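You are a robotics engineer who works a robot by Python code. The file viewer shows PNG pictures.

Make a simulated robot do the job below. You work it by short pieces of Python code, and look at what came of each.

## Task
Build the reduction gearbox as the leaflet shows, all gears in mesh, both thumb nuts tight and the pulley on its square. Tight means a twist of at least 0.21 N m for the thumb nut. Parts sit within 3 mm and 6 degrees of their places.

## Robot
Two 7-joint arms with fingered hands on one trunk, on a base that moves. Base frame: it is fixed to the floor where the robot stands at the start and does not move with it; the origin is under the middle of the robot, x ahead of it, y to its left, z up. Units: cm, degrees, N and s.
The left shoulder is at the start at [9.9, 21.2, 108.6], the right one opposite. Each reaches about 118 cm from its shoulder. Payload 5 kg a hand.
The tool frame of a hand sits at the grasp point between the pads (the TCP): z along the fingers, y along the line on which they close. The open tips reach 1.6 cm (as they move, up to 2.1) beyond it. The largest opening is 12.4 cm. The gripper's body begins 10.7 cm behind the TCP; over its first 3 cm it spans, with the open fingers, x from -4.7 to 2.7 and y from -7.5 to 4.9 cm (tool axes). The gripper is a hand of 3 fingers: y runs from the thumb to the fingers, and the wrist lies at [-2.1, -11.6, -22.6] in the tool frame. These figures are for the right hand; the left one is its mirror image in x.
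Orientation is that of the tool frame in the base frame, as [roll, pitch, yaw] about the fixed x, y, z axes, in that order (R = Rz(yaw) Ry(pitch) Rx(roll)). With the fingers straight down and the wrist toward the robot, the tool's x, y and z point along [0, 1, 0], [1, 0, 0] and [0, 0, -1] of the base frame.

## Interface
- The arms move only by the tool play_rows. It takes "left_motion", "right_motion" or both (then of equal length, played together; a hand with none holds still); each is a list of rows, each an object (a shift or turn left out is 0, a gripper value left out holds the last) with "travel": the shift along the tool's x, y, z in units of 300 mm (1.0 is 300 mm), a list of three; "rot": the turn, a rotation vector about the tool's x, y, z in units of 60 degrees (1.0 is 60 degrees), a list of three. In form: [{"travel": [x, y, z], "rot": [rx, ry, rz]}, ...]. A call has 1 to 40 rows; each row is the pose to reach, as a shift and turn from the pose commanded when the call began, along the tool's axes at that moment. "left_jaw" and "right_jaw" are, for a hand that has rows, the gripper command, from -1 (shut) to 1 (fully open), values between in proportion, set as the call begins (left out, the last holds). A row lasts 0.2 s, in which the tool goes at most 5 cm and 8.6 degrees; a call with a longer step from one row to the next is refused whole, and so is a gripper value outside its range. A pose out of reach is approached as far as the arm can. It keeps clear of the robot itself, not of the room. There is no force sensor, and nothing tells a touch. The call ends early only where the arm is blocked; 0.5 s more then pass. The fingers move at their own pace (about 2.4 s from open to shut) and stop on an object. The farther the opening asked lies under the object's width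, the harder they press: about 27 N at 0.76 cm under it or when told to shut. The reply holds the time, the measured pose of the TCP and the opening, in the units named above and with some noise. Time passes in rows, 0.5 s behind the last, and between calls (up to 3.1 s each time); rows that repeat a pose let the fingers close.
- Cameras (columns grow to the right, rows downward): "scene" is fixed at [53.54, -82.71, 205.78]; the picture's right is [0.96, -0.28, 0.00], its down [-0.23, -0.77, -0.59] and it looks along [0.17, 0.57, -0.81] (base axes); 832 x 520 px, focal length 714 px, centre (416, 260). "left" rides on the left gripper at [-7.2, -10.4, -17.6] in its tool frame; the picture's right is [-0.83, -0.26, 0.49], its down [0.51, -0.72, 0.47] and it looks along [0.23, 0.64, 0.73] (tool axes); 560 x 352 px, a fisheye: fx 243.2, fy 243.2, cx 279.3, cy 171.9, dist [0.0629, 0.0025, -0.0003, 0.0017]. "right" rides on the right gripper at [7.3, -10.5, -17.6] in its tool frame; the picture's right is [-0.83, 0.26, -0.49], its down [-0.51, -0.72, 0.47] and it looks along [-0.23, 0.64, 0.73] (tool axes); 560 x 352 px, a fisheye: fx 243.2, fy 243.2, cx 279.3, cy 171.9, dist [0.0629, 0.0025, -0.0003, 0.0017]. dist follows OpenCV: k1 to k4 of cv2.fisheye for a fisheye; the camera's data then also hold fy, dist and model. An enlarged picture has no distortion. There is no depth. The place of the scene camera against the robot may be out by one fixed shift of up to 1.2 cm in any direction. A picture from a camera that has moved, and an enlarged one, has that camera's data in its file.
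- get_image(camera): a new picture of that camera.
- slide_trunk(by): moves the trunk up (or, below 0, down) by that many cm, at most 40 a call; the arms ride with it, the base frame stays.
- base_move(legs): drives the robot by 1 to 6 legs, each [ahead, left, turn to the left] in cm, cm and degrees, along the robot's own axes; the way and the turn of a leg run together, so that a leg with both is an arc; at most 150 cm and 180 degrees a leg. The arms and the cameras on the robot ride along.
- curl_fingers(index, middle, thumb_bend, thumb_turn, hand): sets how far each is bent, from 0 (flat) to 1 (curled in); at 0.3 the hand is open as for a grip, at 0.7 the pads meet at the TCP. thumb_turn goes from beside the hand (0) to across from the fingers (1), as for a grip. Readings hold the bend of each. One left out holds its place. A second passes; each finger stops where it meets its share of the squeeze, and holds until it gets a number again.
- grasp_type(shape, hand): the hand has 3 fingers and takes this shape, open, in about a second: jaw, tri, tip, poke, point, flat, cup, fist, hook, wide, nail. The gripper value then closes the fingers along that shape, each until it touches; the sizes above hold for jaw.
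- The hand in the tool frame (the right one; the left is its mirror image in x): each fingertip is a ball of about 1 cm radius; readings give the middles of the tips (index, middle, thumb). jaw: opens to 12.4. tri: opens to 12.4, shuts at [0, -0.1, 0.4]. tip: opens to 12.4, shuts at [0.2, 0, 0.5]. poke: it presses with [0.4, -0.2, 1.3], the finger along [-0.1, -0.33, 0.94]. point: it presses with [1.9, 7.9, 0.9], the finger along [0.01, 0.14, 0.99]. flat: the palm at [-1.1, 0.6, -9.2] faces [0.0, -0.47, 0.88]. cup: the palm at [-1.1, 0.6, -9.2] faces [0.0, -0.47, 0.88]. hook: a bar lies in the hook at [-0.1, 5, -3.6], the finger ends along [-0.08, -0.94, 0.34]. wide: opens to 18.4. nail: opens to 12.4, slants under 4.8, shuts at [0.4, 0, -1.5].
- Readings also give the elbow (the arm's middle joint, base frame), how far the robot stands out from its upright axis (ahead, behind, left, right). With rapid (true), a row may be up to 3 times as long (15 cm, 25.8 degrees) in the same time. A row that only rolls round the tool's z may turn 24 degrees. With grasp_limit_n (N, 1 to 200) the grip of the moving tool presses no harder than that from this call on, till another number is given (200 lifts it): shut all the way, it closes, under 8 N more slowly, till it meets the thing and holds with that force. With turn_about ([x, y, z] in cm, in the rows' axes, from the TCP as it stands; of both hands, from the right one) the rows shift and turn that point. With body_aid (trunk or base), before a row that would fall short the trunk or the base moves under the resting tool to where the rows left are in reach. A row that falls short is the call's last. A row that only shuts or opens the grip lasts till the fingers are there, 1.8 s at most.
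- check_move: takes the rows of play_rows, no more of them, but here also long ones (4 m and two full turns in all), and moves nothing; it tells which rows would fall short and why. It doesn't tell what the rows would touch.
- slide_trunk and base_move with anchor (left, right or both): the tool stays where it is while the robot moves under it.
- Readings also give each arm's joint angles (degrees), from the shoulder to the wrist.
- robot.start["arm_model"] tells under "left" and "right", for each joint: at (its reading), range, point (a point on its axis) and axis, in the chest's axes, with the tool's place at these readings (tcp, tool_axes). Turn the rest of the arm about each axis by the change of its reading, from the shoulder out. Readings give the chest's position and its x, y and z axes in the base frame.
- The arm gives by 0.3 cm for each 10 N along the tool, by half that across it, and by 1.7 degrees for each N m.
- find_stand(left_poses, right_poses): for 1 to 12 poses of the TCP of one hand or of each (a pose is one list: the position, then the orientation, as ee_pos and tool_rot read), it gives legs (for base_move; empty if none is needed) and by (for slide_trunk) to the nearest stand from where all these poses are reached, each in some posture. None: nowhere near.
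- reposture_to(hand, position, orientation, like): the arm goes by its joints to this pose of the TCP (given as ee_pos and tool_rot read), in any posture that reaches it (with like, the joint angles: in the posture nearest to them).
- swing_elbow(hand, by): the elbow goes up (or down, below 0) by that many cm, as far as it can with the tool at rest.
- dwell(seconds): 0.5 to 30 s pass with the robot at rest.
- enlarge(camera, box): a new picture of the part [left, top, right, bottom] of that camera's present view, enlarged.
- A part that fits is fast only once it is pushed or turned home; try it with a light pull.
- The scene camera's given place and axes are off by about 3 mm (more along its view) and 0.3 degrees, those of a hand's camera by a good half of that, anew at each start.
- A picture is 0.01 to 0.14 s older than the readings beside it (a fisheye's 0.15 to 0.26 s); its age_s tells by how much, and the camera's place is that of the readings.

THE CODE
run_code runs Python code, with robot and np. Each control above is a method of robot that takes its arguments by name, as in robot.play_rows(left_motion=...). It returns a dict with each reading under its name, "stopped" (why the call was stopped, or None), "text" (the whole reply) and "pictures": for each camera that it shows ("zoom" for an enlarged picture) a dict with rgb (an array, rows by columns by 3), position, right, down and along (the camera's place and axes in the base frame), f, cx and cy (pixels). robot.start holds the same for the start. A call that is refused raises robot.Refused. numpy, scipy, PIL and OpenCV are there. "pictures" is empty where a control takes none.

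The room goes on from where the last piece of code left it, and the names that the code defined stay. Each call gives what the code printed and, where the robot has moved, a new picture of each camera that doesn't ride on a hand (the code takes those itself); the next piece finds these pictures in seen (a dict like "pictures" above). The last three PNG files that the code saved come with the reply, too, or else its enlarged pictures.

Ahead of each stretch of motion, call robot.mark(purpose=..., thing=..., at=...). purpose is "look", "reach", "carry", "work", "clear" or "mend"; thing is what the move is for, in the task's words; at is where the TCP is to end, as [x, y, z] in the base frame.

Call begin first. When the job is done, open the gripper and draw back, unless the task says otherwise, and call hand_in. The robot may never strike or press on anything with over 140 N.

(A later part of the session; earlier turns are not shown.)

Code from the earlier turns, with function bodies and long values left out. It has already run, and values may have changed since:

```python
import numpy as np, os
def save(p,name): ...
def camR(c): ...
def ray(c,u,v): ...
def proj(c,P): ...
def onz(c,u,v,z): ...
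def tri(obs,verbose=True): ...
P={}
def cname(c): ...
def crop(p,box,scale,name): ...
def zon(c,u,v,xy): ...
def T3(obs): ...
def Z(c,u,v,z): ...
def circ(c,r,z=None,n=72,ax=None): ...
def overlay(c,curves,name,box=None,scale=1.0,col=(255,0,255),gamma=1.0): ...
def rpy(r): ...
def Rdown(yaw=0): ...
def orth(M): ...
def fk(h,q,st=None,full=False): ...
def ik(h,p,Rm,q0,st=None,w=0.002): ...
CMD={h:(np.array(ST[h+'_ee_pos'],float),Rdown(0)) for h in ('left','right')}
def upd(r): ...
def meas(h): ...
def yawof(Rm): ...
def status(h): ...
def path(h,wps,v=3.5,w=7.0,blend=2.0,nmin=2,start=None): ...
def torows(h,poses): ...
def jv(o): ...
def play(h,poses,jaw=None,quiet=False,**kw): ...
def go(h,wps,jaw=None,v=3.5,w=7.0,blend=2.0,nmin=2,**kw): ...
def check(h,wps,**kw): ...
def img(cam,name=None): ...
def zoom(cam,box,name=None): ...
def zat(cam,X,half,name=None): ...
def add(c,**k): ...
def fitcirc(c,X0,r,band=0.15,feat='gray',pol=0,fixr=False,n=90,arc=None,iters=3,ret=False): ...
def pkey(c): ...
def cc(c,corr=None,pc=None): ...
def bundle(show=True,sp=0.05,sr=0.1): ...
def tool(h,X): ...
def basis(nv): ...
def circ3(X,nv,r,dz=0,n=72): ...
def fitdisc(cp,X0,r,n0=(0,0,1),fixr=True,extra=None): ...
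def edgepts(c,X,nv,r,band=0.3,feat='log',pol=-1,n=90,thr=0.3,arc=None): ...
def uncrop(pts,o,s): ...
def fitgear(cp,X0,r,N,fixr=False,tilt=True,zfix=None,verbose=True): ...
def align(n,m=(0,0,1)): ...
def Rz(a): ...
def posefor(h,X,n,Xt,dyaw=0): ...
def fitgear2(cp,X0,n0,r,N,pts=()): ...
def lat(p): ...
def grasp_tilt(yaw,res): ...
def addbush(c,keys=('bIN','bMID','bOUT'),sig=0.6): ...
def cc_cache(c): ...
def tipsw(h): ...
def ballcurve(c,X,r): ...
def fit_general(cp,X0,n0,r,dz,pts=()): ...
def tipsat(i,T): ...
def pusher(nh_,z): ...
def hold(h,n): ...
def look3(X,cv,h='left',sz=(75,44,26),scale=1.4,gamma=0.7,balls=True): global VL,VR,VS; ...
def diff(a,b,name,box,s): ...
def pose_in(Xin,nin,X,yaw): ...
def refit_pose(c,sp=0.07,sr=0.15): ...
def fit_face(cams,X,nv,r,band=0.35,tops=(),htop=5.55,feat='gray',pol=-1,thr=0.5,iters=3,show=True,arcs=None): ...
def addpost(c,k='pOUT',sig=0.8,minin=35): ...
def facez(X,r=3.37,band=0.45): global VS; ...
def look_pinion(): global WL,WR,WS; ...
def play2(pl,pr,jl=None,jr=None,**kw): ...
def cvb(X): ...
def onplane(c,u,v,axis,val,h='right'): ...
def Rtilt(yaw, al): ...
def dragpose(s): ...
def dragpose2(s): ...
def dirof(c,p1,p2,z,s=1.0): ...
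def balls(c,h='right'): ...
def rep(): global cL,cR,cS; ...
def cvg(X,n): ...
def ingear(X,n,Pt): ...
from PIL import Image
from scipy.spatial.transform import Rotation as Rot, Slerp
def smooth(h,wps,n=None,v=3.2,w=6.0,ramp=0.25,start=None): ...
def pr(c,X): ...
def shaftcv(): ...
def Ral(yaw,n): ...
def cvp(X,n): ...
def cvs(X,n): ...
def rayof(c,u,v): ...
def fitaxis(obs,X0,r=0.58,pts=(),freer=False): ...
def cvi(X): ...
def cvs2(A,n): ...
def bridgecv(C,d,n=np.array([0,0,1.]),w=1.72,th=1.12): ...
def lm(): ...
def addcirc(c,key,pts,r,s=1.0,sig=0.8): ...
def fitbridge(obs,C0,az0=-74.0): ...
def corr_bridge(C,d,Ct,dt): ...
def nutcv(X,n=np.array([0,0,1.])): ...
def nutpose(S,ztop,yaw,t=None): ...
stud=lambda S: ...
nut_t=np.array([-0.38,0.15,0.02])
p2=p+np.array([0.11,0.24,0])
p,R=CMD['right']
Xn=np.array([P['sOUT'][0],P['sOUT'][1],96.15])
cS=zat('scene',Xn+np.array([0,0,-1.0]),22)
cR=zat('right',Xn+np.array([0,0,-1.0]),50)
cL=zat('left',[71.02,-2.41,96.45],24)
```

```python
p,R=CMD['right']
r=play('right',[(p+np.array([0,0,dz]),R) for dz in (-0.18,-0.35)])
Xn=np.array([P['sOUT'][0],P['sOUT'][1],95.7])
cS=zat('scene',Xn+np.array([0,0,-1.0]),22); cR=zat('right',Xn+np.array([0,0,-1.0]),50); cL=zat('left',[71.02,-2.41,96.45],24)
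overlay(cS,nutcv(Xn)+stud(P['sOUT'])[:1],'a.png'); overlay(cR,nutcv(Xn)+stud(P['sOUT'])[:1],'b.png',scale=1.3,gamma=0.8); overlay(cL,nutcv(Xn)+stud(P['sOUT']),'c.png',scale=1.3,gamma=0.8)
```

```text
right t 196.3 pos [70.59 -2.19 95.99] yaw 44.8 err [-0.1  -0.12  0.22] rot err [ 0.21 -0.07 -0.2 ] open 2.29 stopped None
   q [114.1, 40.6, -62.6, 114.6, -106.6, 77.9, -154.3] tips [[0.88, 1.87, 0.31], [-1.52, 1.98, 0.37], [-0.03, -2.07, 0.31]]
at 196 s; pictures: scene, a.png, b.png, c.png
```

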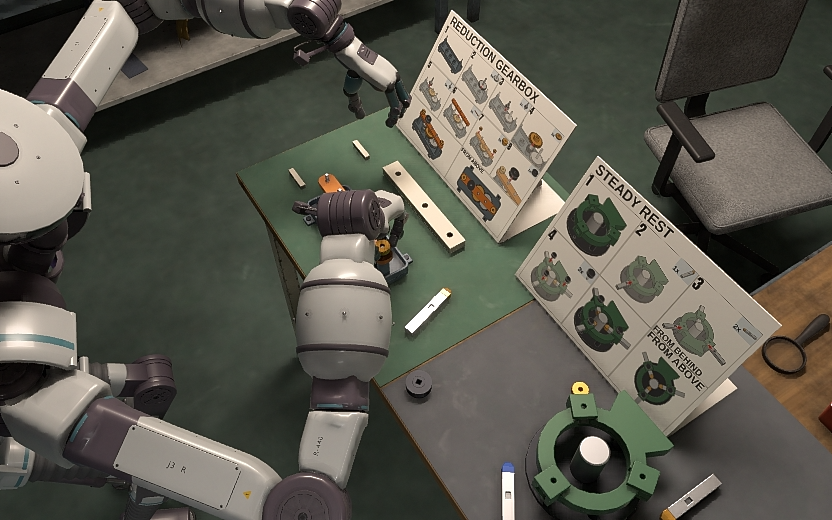

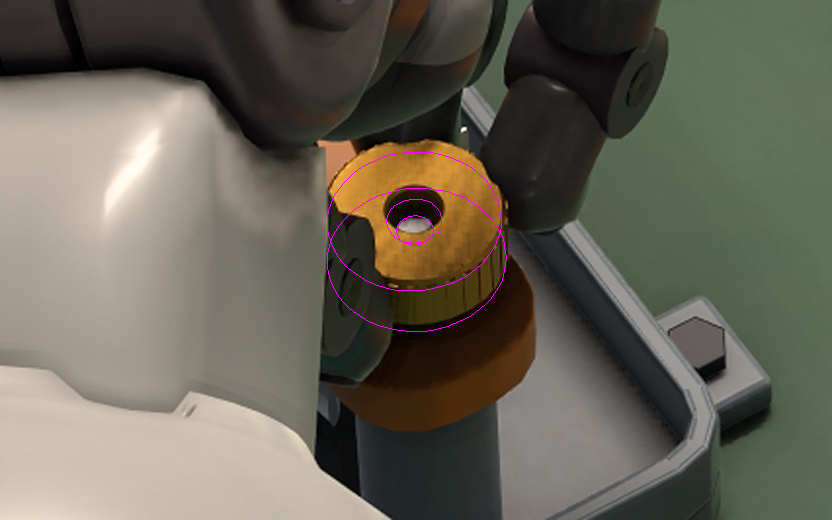

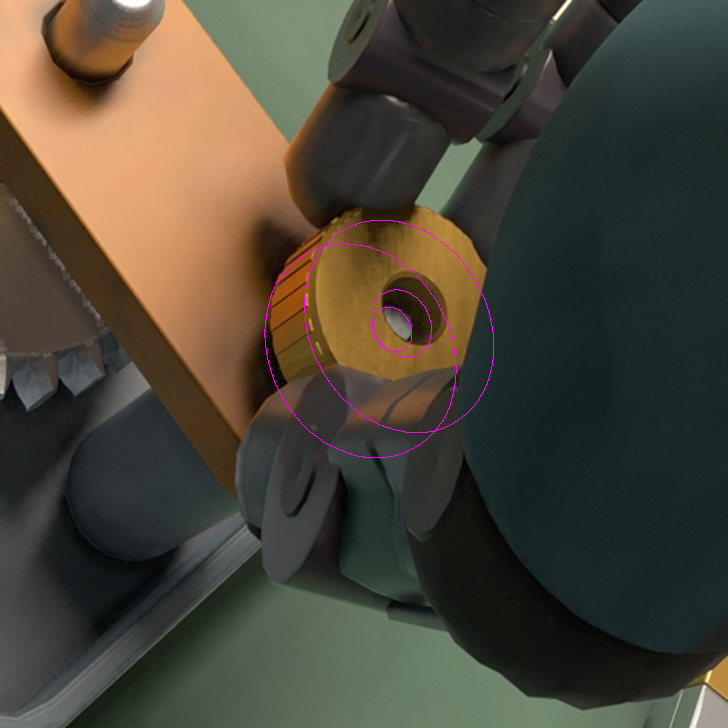

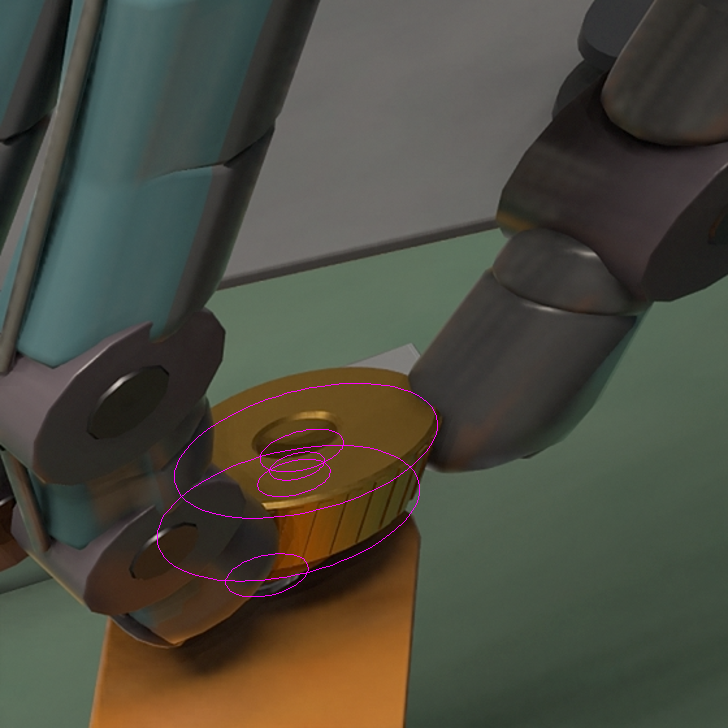

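```python
def rollrows(angs,dz=0): return [{"travel":[0,0,dz/30.0],"rot":[0,0,a/60.0]} for a in angs]
for tot in (160,200,240,280):
    try:
        r=robot.check_move(right_motion=rollrows(np.arange(20,tot+1,20)))
        print(tot,r['text'][:700] if isinstance(r,dict) else r)
    except Exception as e: print(tot,'ERR',e)
p,R=CMD['right']; print(p+R@nut_t)
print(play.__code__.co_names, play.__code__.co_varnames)
```

```text
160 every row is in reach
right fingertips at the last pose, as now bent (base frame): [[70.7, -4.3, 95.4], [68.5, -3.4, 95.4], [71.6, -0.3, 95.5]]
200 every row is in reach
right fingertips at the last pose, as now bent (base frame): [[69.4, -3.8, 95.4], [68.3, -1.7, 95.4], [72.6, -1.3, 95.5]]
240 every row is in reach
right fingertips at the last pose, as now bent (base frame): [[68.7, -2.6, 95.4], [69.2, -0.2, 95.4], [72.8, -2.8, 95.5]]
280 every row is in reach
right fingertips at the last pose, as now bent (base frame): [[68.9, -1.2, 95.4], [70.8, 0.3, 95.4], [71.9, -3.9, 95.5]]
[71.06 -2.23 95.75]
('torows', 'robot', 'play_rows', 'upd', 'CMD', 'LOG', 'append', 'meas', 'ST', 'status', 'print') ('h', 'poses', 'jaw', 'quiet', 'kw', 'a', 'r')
at 196 s; pictures: scene
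```

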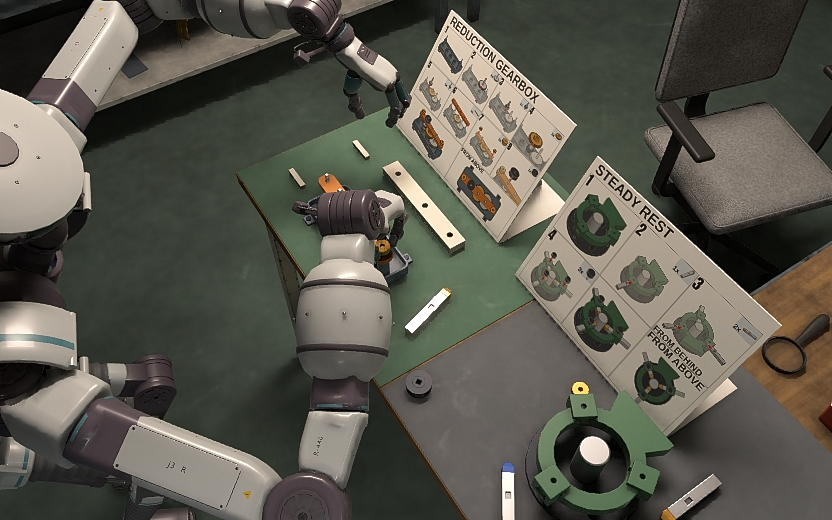

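```python
def roll(h,total,step,piv,jaw=None,pre=0,ease=True,**kw):
    n=int(np.ceil(abs(total)/step))+(1 if ease else 0)
    if ease and n>=3:
        wts=np.ones(n); wts[0]=wts[-1]=0.5
    else: wts=np.ones(n)
    angs=np.r_[np.zeros(pre),np.cumsum(wts)/wts.sum()*total]
    a={h+'_motion':rollrows(angs),'turn_about':[float(x) for x in piv]}
    if jaw is not None: a[h+'_jaw']=float(jaw)
    r=robot.play_rows(**a,**kw); upd(r)
    p,R=CMD[h]; Rn=R@Rot.from_rotvec([0,0,np.radians(total)]).as_matrix()
    CMD[h]=(p+R@piv-Rn@piv,Rn)
    if r['stopped']: print('STOPPED',r['text'])
    status(h); return r
robot.mark(purpose='work',thing='thumb nut',at=[71.0,-2.4,95.7])
piv=np.array([-0.38,0.15,0.0])
try:
    r=roll('right',120,12,piv)
except robot.Refused as e: print('refused',e)
def nutlook(S,z,h='right'):
    global cS,cR,cL
    Xn=np.array([S[0],S[1],z])
    cS=zat('scene',Xn+np.array([0,0,-1.0]),22); cR=zat('right',Xn+np.array([0,0,-1.0]),50); cL=zat('left',[S[0],S[1],95.5],24)
    overlay(cS,nutcv(Xn)[:2]+stud(S)[:1],'a.png'); overlay(cR,nutcv(Xn)[:2]+stud(S)[:1],'b.png',scale=1.3,gamma=0.8); overlay(cL,nutcv(Xn)[:2]+stud(S)[:1],'c.png',scale=1.3,gamma=0.8)
nutlook(P['sOUT'],96.0)
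```

```text
right t 198.9 pos [71.26 -2.15 95.92] yaw -75.0 err [-0.13 -0.16  0.15] rot err [-0.03  0.1  -0.  ] open 2.27 stopped None
   q [145.2, 19.4, -101.0, 100.2, -90.6, 115.5, -30.0] tips [[0.8, 1.92, 0.49], [-1.52, 1.98, 0.37], [-0.03, -2.07, 0.31]]
at 199 s; pictures: scene, a.png, b.png, c.png
```

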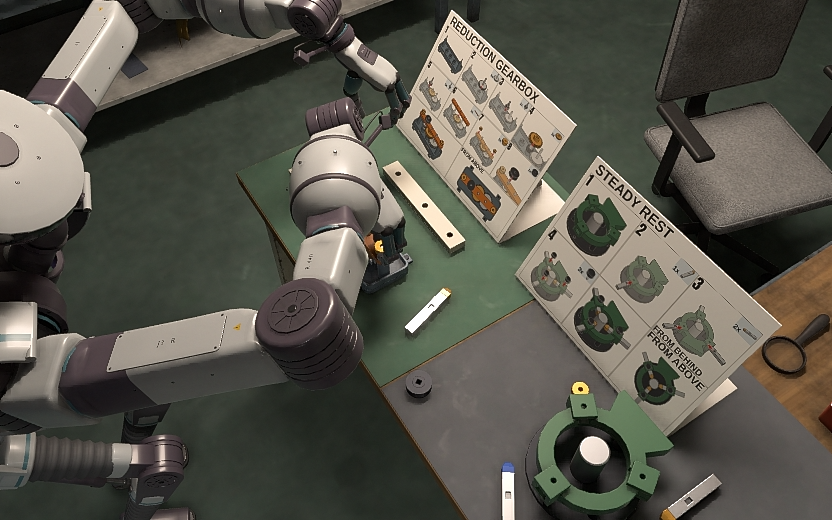

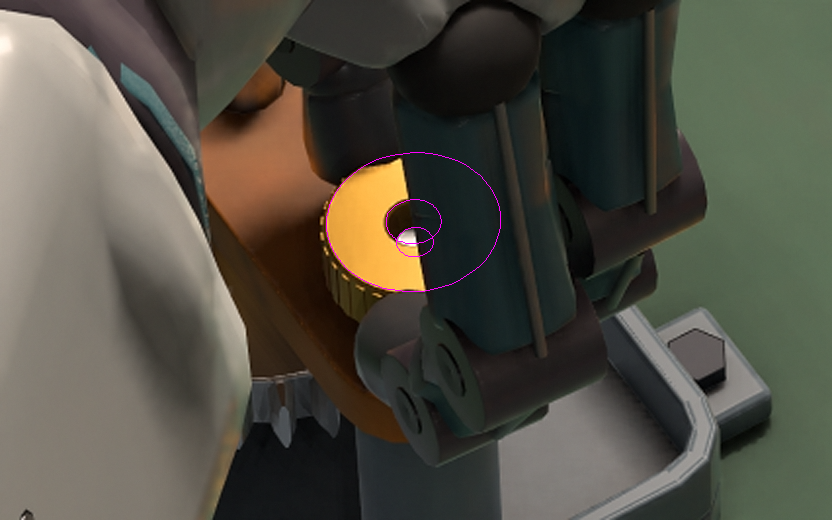

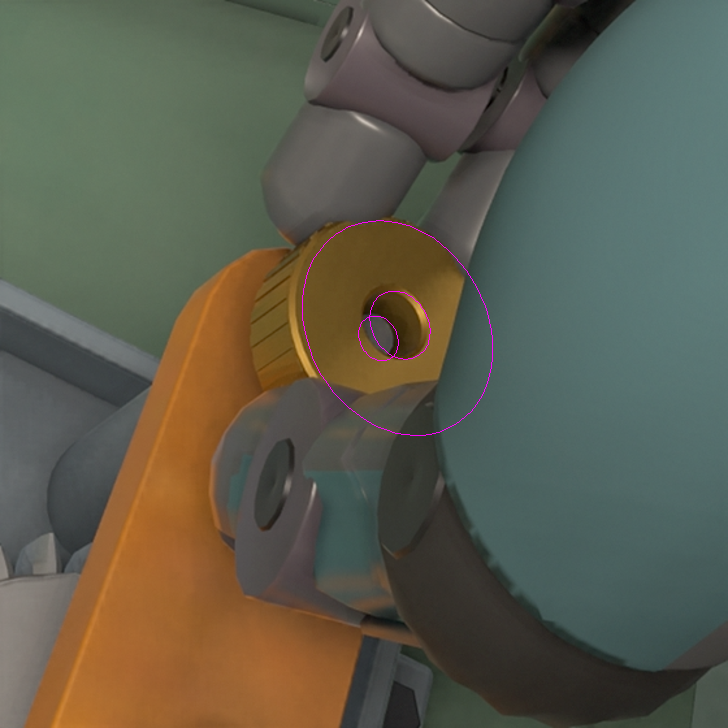

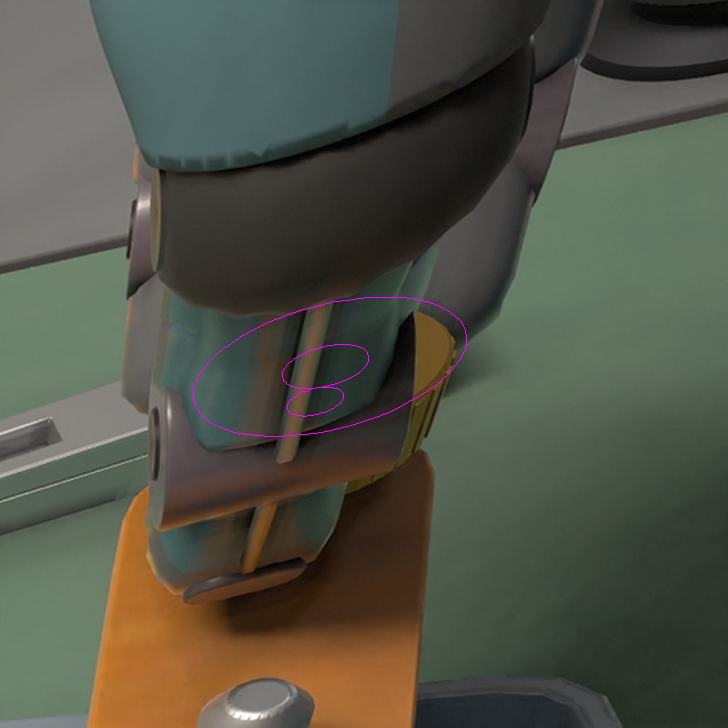

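```python
r=roll('right',120,14,piv)
nutlook(P['sOUT'],95.95)
```

```text
right t 201.8 pos [71.1  -2.84 95.97] yaw 164.8 err [-0.01 -0.2   0.2 ] rot err [ 0.   0.  -0.2] open 2.32 stopped None
   q [151.6, 20.2, -118.5, 78.9, -29.3, 94.4, 62.3] tips [[0.88, 1.88, 0.42], [-1.52, 1.98, 0.37], [0.15, -2.04, 0.34]]
at 202 s; pictures: scene, a.png, b.png, c.png
```

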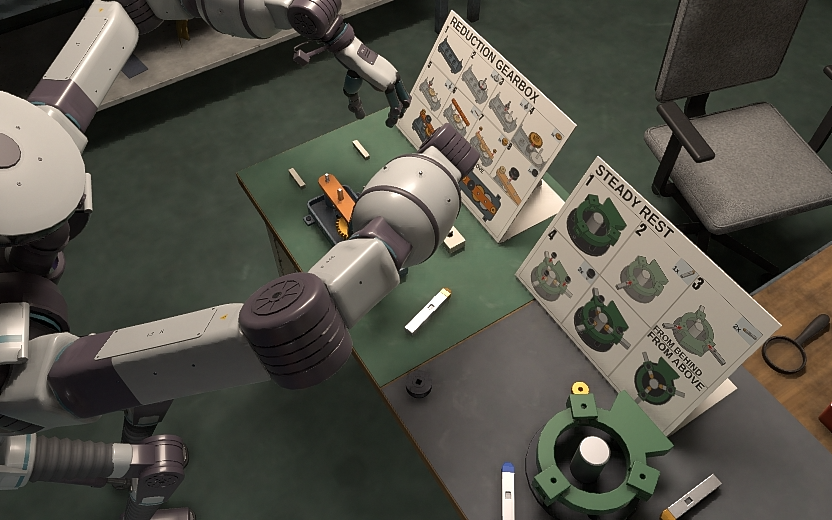

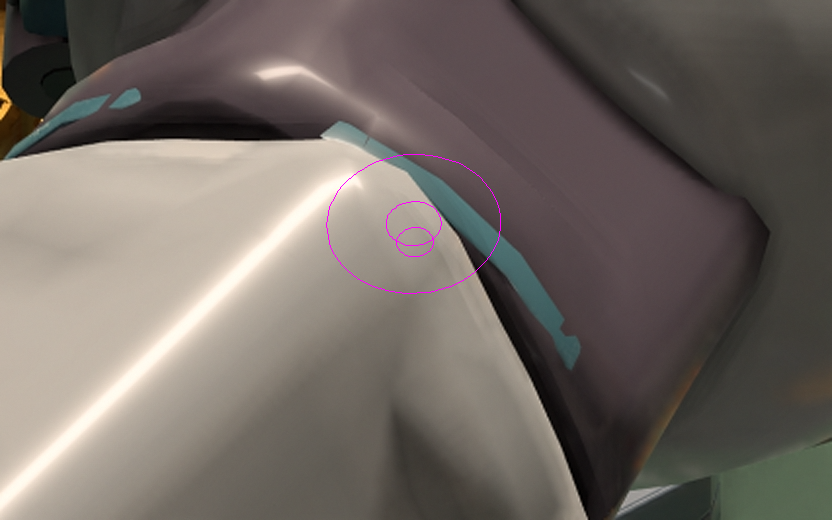

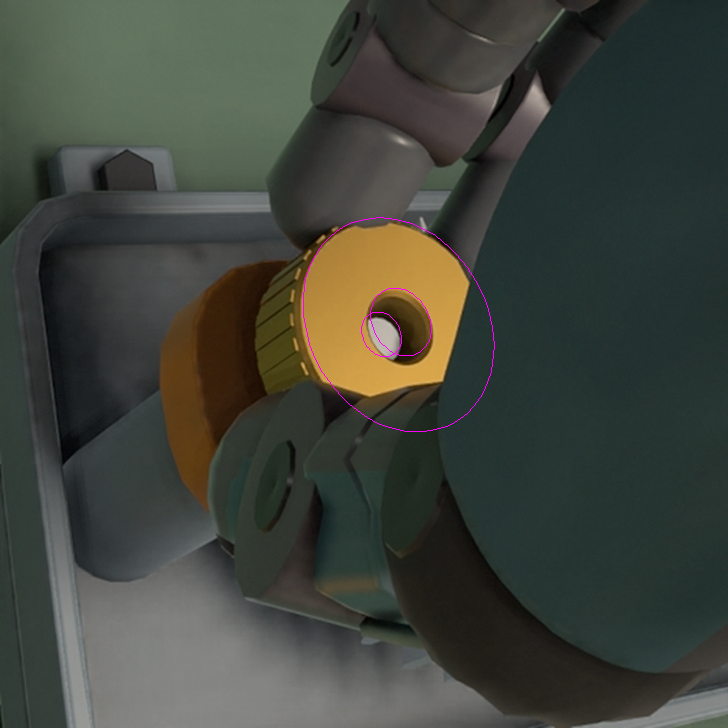

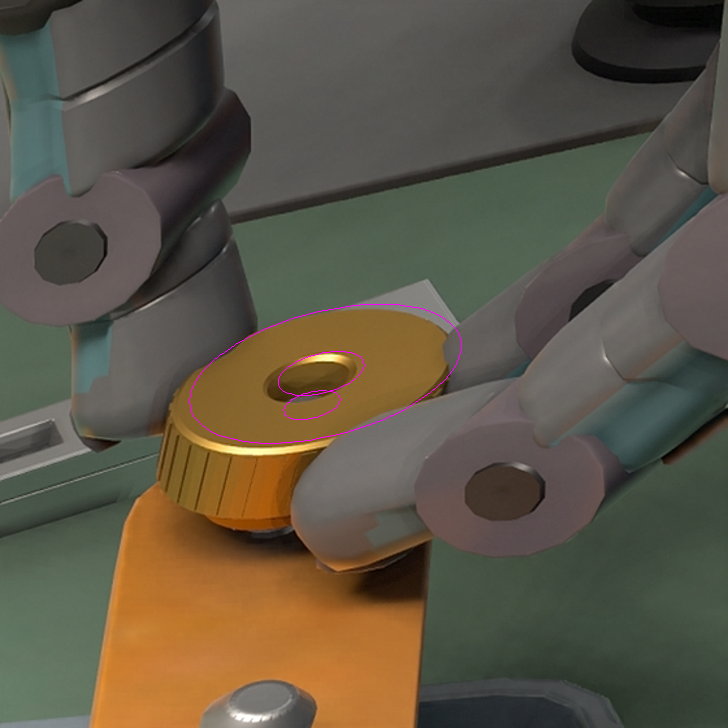

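```python
def roll(h,total,step,piv,jaw=None,pre=0,dz=0.0,quiet=False,**kw):
    n=int(np.ceil(abs(total)/step))+1
    wts=np.ones(n); wts[0]=wts[-1]=0.5
    angs=np.r_[np.zeros(pre),np.cumsum(wts)/wts.sum()*total]
    rows=rollrows(angs,dz=-dz)
    if jaw is not None and pre>1: rows[0]['travel']=[0,0,0]
    a={h+'_motion':rows,'turn_about':[float(x) for x in piv]}
    if jaw is not None: a[h+'_jaw']=float(jaw)
    r=robot.play_rows(**a,**kw); upd(r)
    p,R=CMD[h]; Rn=R@Rot.from_rotvec([0,0,np.radians(total)]).as_matrix()
    CMD[h]=(p+R@piv-Rn@piv+R@np.array([0,0,-dz]),Rn)
    if r['stopped']: print('STOPPED',r['text'])
    if not quiet: status(h)
    return r
r=roll('right',-240,20,piv,jaw=jv(3.8),pre=2,dz=0.15)
nutlook(P['sOUT'],95.9)
```

```text
right t 206.4 pos [70.78 -2.15 95.98] yaw 45.0 err [ 0.09 -0.08  0.06] rot err [ 0.07 -0.21  0.  ] open 3.59 stopped None
   q [146.6, 43.8, -102.3, 114.7, -93.9, 52.5, -149.5] tips [[0.89, 2.85, 0.5], [-1.45, 2.92, 0.49], [-0.05, -3.0, 0.42]]
at 206 s; pictures: scene, a.png, b.png, c.png
```

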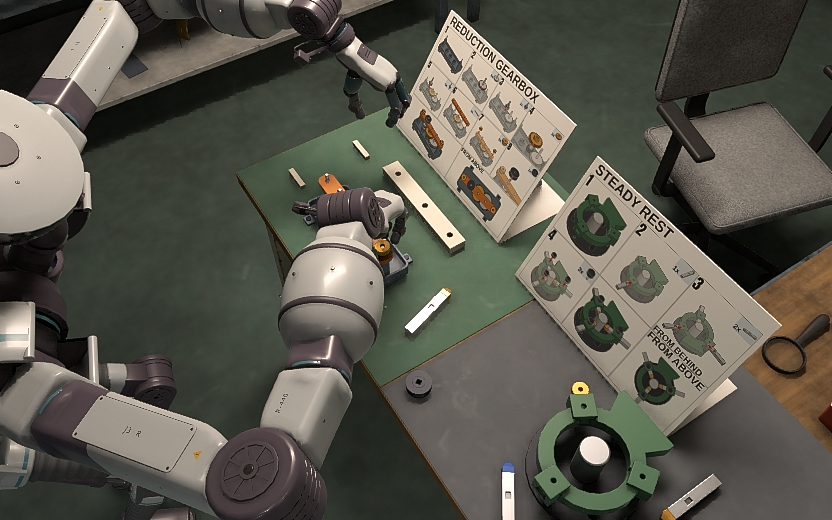

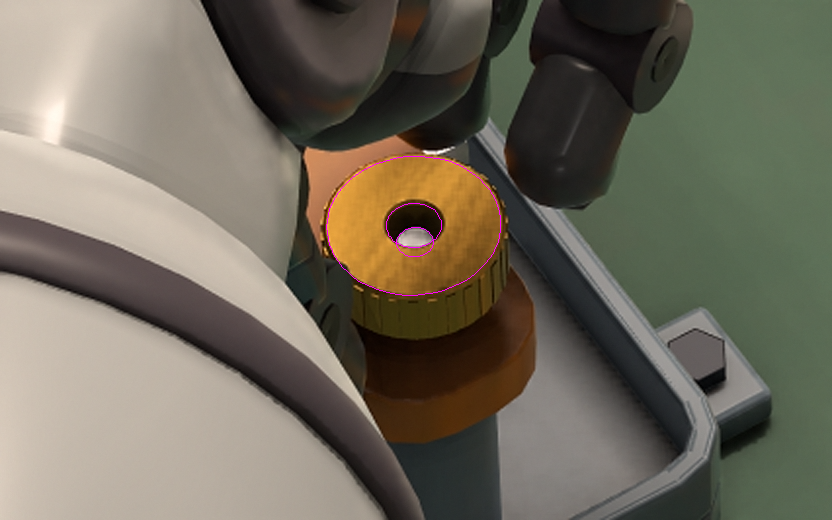

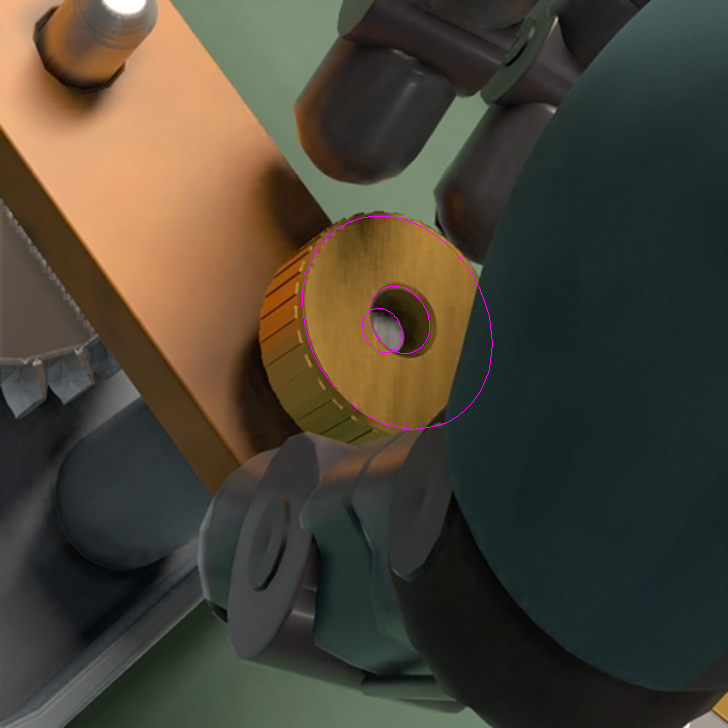

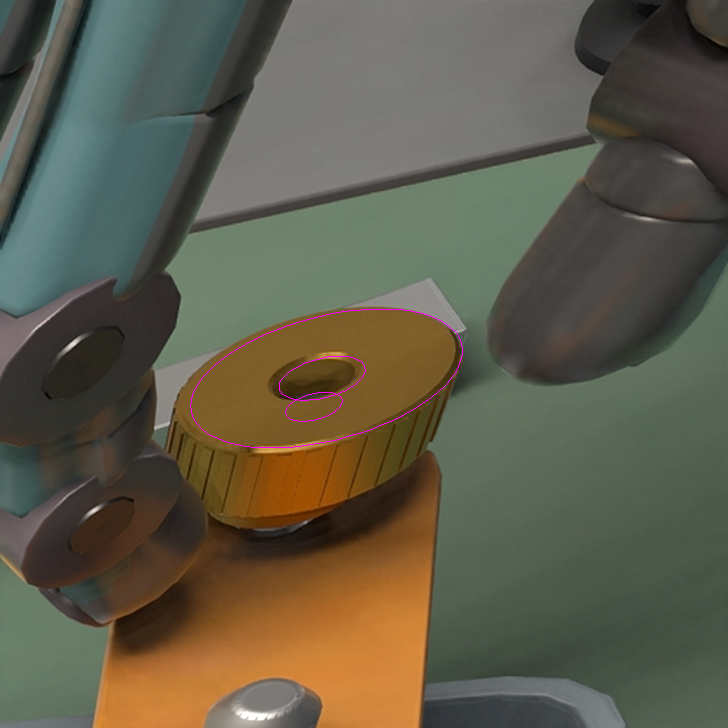

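```python
r=robot.check_move(right_motion=rollrows(np.arange(20,301,20))); print(r['text'][:200])
def nutz(S,z0):
    c=zat('scene',np.array([S[0],S[1],95.0]),16)
    best=None
    f=fitcirc(c,np.array([S[0],S[1],z0]),0.47,band=0.12,fixr=True)
    X=f[0]; uv=np.array(proj(cc(c),X)).ravel()[:2]
    z=zon(c,uv[0],uv[1],S[:2])
    return c,z,f[2]
c,z,n=nutz(P['sOUT'],95.93); print(z,n)
if 'every row' in r['text']:
    r=roll('right',300,15,piv,jaw=jv(1.85),pre=1,dz=0.0,grasp_limit_n=18)
    zat('right',np.array([71.02,-2.41,95.3]),45,'b.png')
    r=roll('right',-300,22,piv,jaw=jv(3.8),pre=2,dz=-0.1)
    c,z,n=nutz(P['sOUT'],95.82); print(z,n)
    nutlook(P['sOUT'],95.82)
```

```text
every row is in reach
right fingertips at the last pose, as now bent (base frame): [[69.1, 0.4, 95.4], [71.4, 1.0, 95.4], [71.5, -5.1, 95.5]]
(np.float64(95.96663564606301), np.float64(0.026152458181545487)) 63
right t 211.9 pos [70.79 -2.69 96.  ] yaw 104.6 err [ 0.06 -0.22  0.08] rot err [ 0.12 -0.07 -0.4 ] open 2.27 stopped None
   q [152.9, 35.5, -115.9, 95.9, -35.7, 58.5, 116.0] tips [[0.91, 1.87, 0.4], [-1.57, 2.11, 0.35], [0.01, -2.1, 0.36]]
right t 216.9 pos [70.75 -2.11 95.87] yaw 45.2 err [ 0.06 -0.04  0.05] rot err [ 0.   -0.42  0.2 ] open 3.74 stopped None
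   q [146.0, 43.9, -101.9, 114.7, -94.4, 52.7, -149.7] tips [[0.88, 2.92, 0.54], [-1.62, 2.75, 0.48], [-0.01, -2.98, 0.4]]
(np.float64(95.87411124553998), np.float64(0.00897202591919405)) 65
at 217 s; pictures: scene, a.png, b.png, c.png
```

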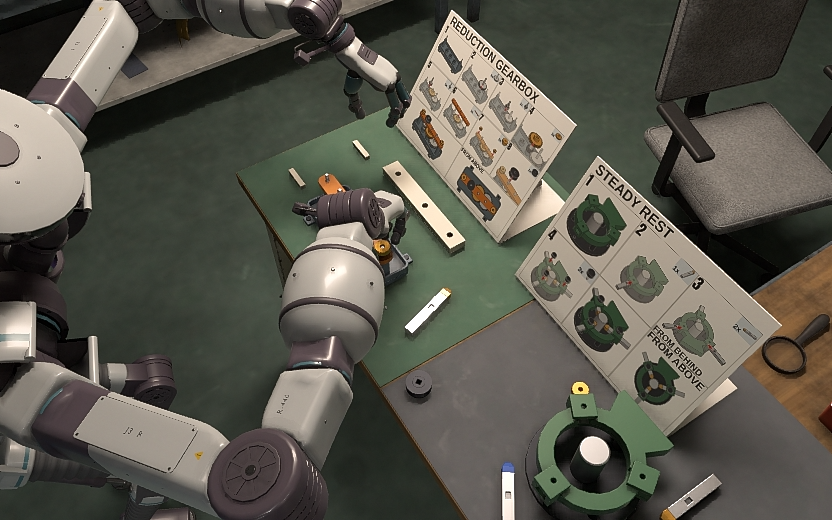

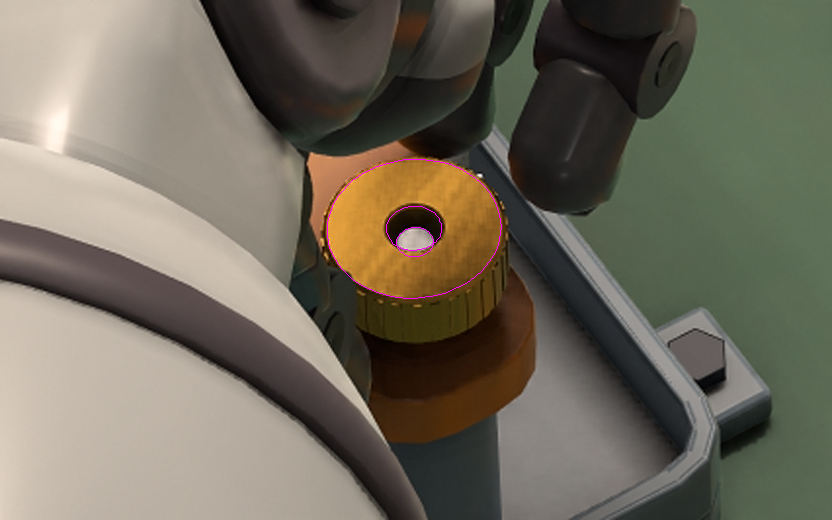

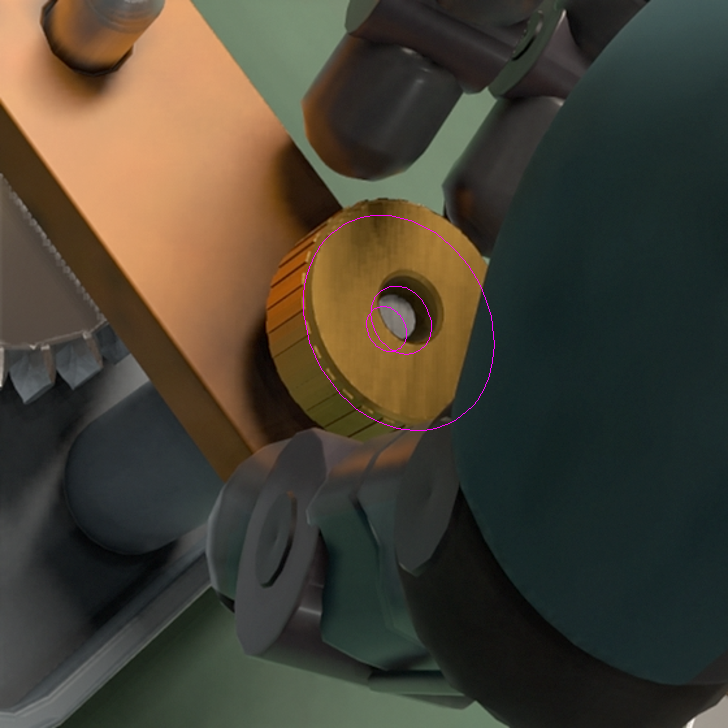

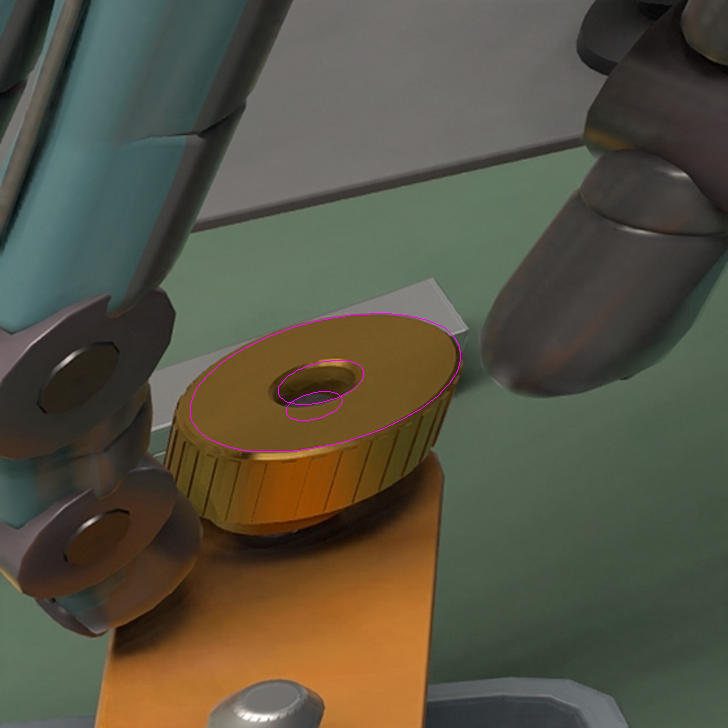

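```python
zprev=95.87
for k in range(3):
    r=roll('right',300,16,piv,jaw=jv(1.85),pre=1,grasp_limit_n=18)
    if r['stopped']: break
    r=roll('right',-300,22,piv,jaw=jv(3.8),pre=2,dz=-0.08,quiet=True)
    if r['stopped']: break
    c,z,n=nutz(P['sOUT'],zprev-0.1); print('nut top',z[0].round(3),n,'CMD z',CMD['right'][0][2].round(2))
    if zprev-z[0]<0.05: zprev=z[0]; break
    zprev=z[0]
nutlook(P['sOUT'],zprev)
```

```text
right t 222.3 pos [70.71 -2.66 95.85] yaw 104.9 err [-0.02 -0.19  0.03] rot err [-0.2   0.36 -0.1 ] open 2.16 stopped None
   q [153.1, 35.2, -116.3, 95.6, -35.2, 58.7, 115.8] tips [[0.92, 1.91, 0.51], [-1.49, 2.04, 0.38], [0.12, -2.17, 0.43]]
nut top 95.784 57 CMD z 95.74
right t 233.3 pos [70.62 -2.62 95.6 ] yaw 104.6 err [-0.11 -0.15 -0.14] rot err [-0.08  0.29 -0.4 ] open 2.16 stopped None
   q [153.3, 35.3, -116.7, 95.9, -35.1, 58.2, 115.6] tips [[0.8, 1.93, 0.38], [-1.58, 2.14, 0.48], [0.07, -2.09, 0.28]]
nut top 95.684 60 CMD z 95.66
right t 243.9 pos [70.67 -2.6  95.55] yaw 104.8 err [-0.06 -0.13 -0.11] rot err [-0.  -0.  -0.2] open 2.16 stopped None
   q [153.2, 35.1, -117.1, 95.9, -34.9, 57.7, 115.1] tips [[0.79, 1.91, 0.49], [-1.63, 2.06, 0.51], [0.03, -2.12, 0.35]]
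nut top 95.577 48 CMD z 95.58
at 249 s; pictures: scene, a.png, b.png, c.png
```

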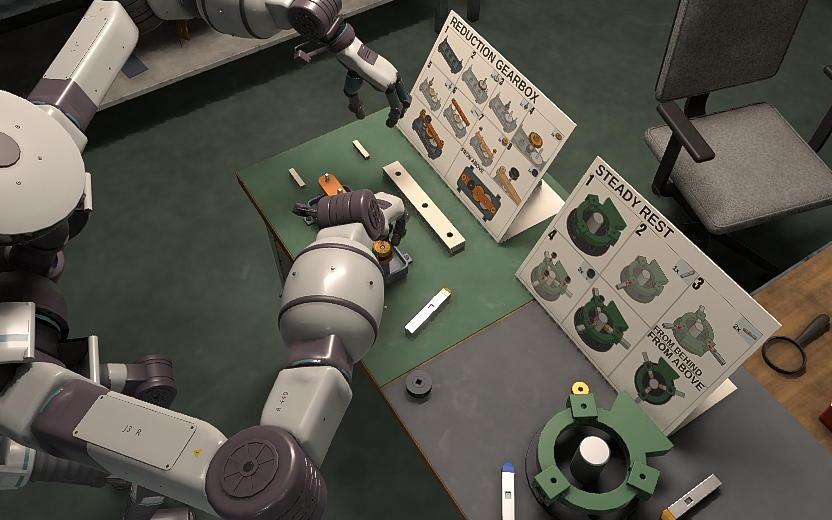

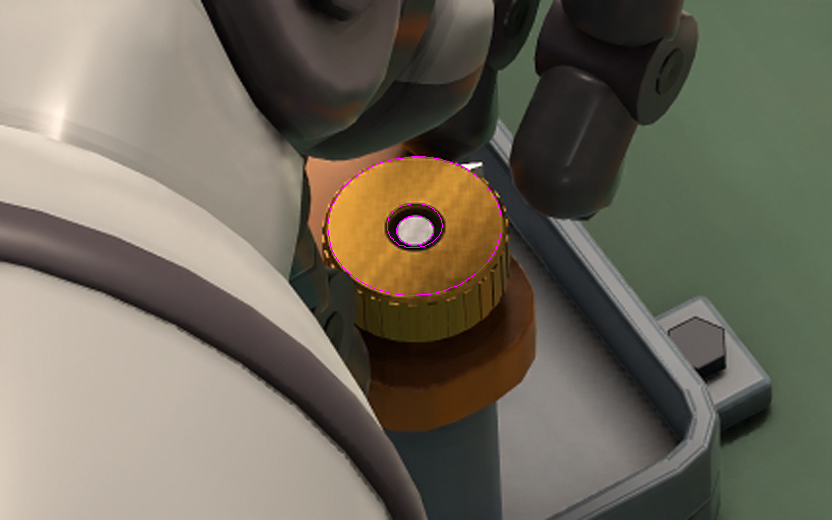

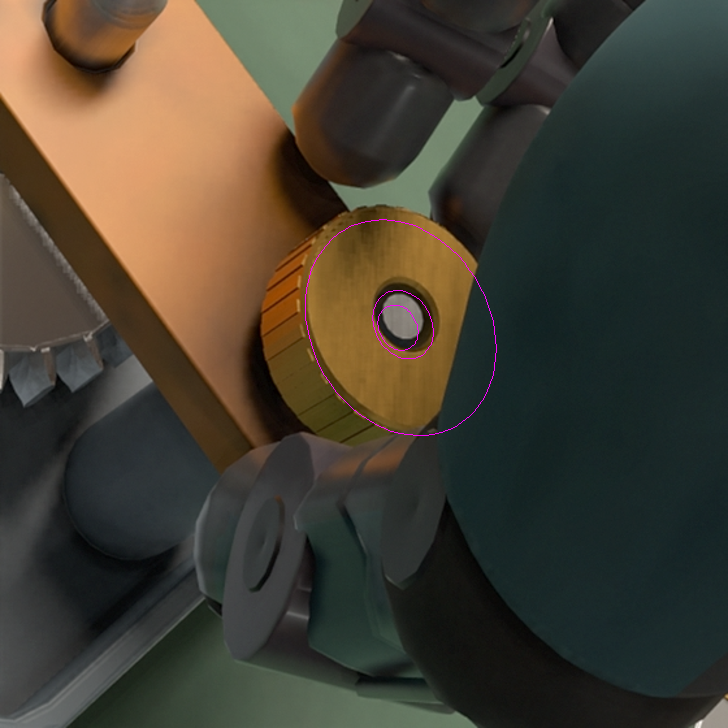

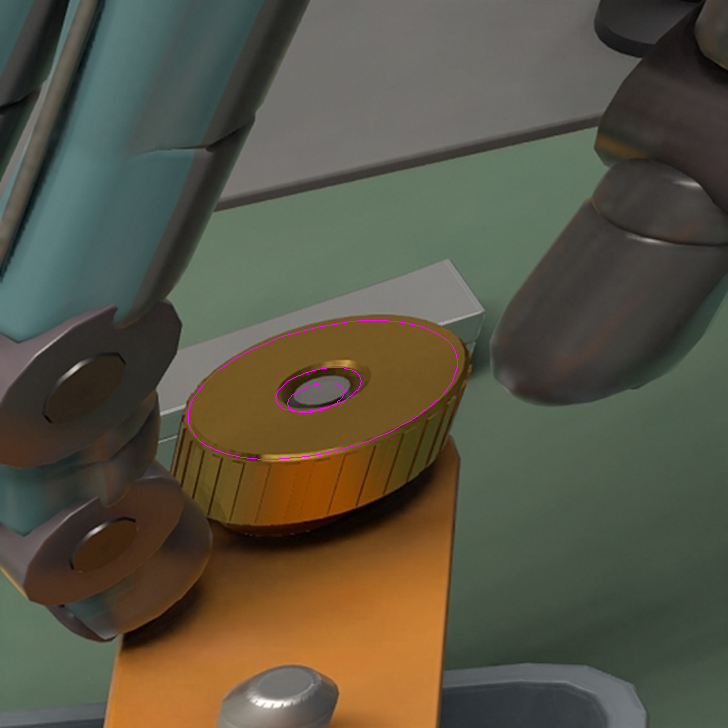

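```python
BOX=[240,150,330,240]
r=play('right',hold('right',1),jaw=jv(1.5),grasp_limit_n=30)
pics=[zoom('right',BOX)['rgb']]
r=roll('right',150,15,piv); pics.append(zoom('right',BOX)['rgb'])
r=roll('right',150,15,piv); pics.append(zoom('right',BOX)['rgb'])
Image.fromarray(np.hstack(pics)).save('a.png')
cL=zat('left',[71.02,-2.41,95.0],20); overlay(cL,[],'c.png',scale=1.3,gamma=0.8)
```

```text
right t 250.4 pos [70.63 -2.23 95.45] yaw 45.1 err [-0.06 -0.16 -0.13] rot err [ 0.07 -0.35  0.1 ] open 2.09 stopped None
   q [147.2, 43.7, -103.6, 114.9, -94.1, 51.5, -149.3] tips [[0.9, 1.84, 0.42], [-1.59, 2.06, 0.43], [0.12, -2.14, 0.34]]
right t 253.2 pos [72.06 -2.7  95.43] yaw -105.3 err [ 0.59 -0.52 -0.15] rot err [-0.25 -0.14 -0.3 ] open 1.99 stopped None
   q [154.0, 12.7, -116.0, 89.5, -67.2, 109.8, -8.7] tips [[0.83, 1.17, 0.36], [-1.49, 2.07, 0.46], [0.54, -1.58, 0.23]]
right t 255.9 pos [70.06 -2.99 95.42] yaw 105.5 err [-0.67 -0.52 -0.16] rot err [-0.36  0.94  0.5 ] open 1.77 stopped None
   q [153.8, 34.8, -117.6, 95.8, -33.9, 58.9, 114.7] tips [[0.91, 0.96, 0.16], [-1.62, 2.31, 0.66], [-0.07, -1.93, 0.32]]
at 256 s; pictures: scene, a.png, c.png
```

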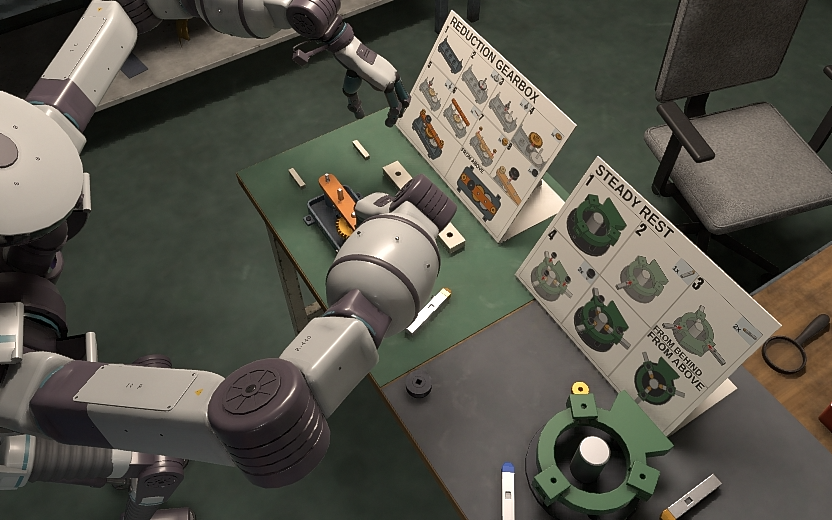

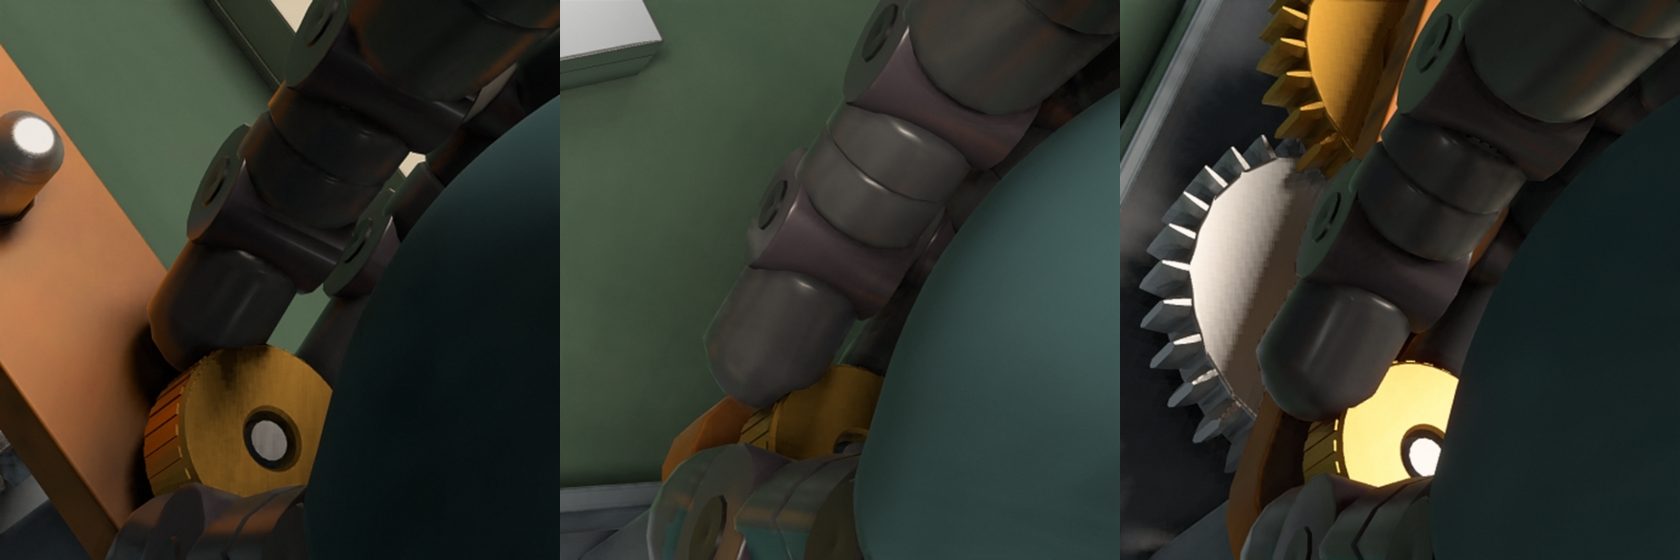

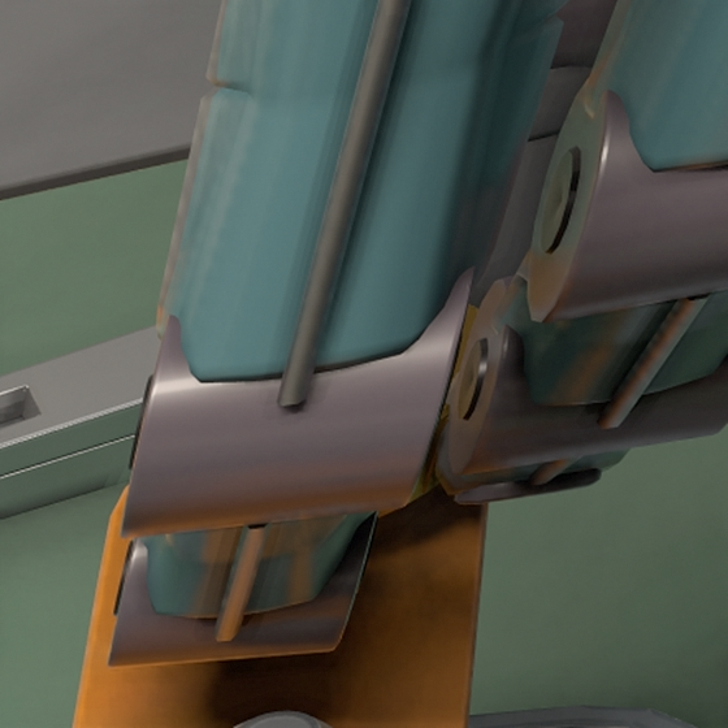

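```python
r=play('right',hold('right',2),jaw=jv(3.9))
cR=zat('right',np.array([71.02,-2.41,95.0]),40); overlay(cR,nutcv(np.array([71.02,-2.41,95.5]))[:2],'b.png',scale=1.3,gamma=0.8)
cL=zat('left',[71.02,-2.41,95.0],20); overlay(cL,[],'c.png',scale=1.3,gamma=0.8)
zat('scene',[71.02,-2.41,95.0],30,'a.png')
```

```text
right t 257.6 pos [70.89 -2.54 95.48] yaw 105.0 err [ 0.16 -0.07 -0.1 ] rot err [ 0.04  0.22 -0.  ] open 4.09 stopped None
   q [153.8, 34.8, -117.6, 95.5, -34.0, 58.1, 114.5] tips [[0.76, 2.86, 0.55], [-1.51, 3.04, 0.57], [0.0, -3.15, 0.26]]
at 258 s; pictures: scene, b.png, c.png, a.png
```

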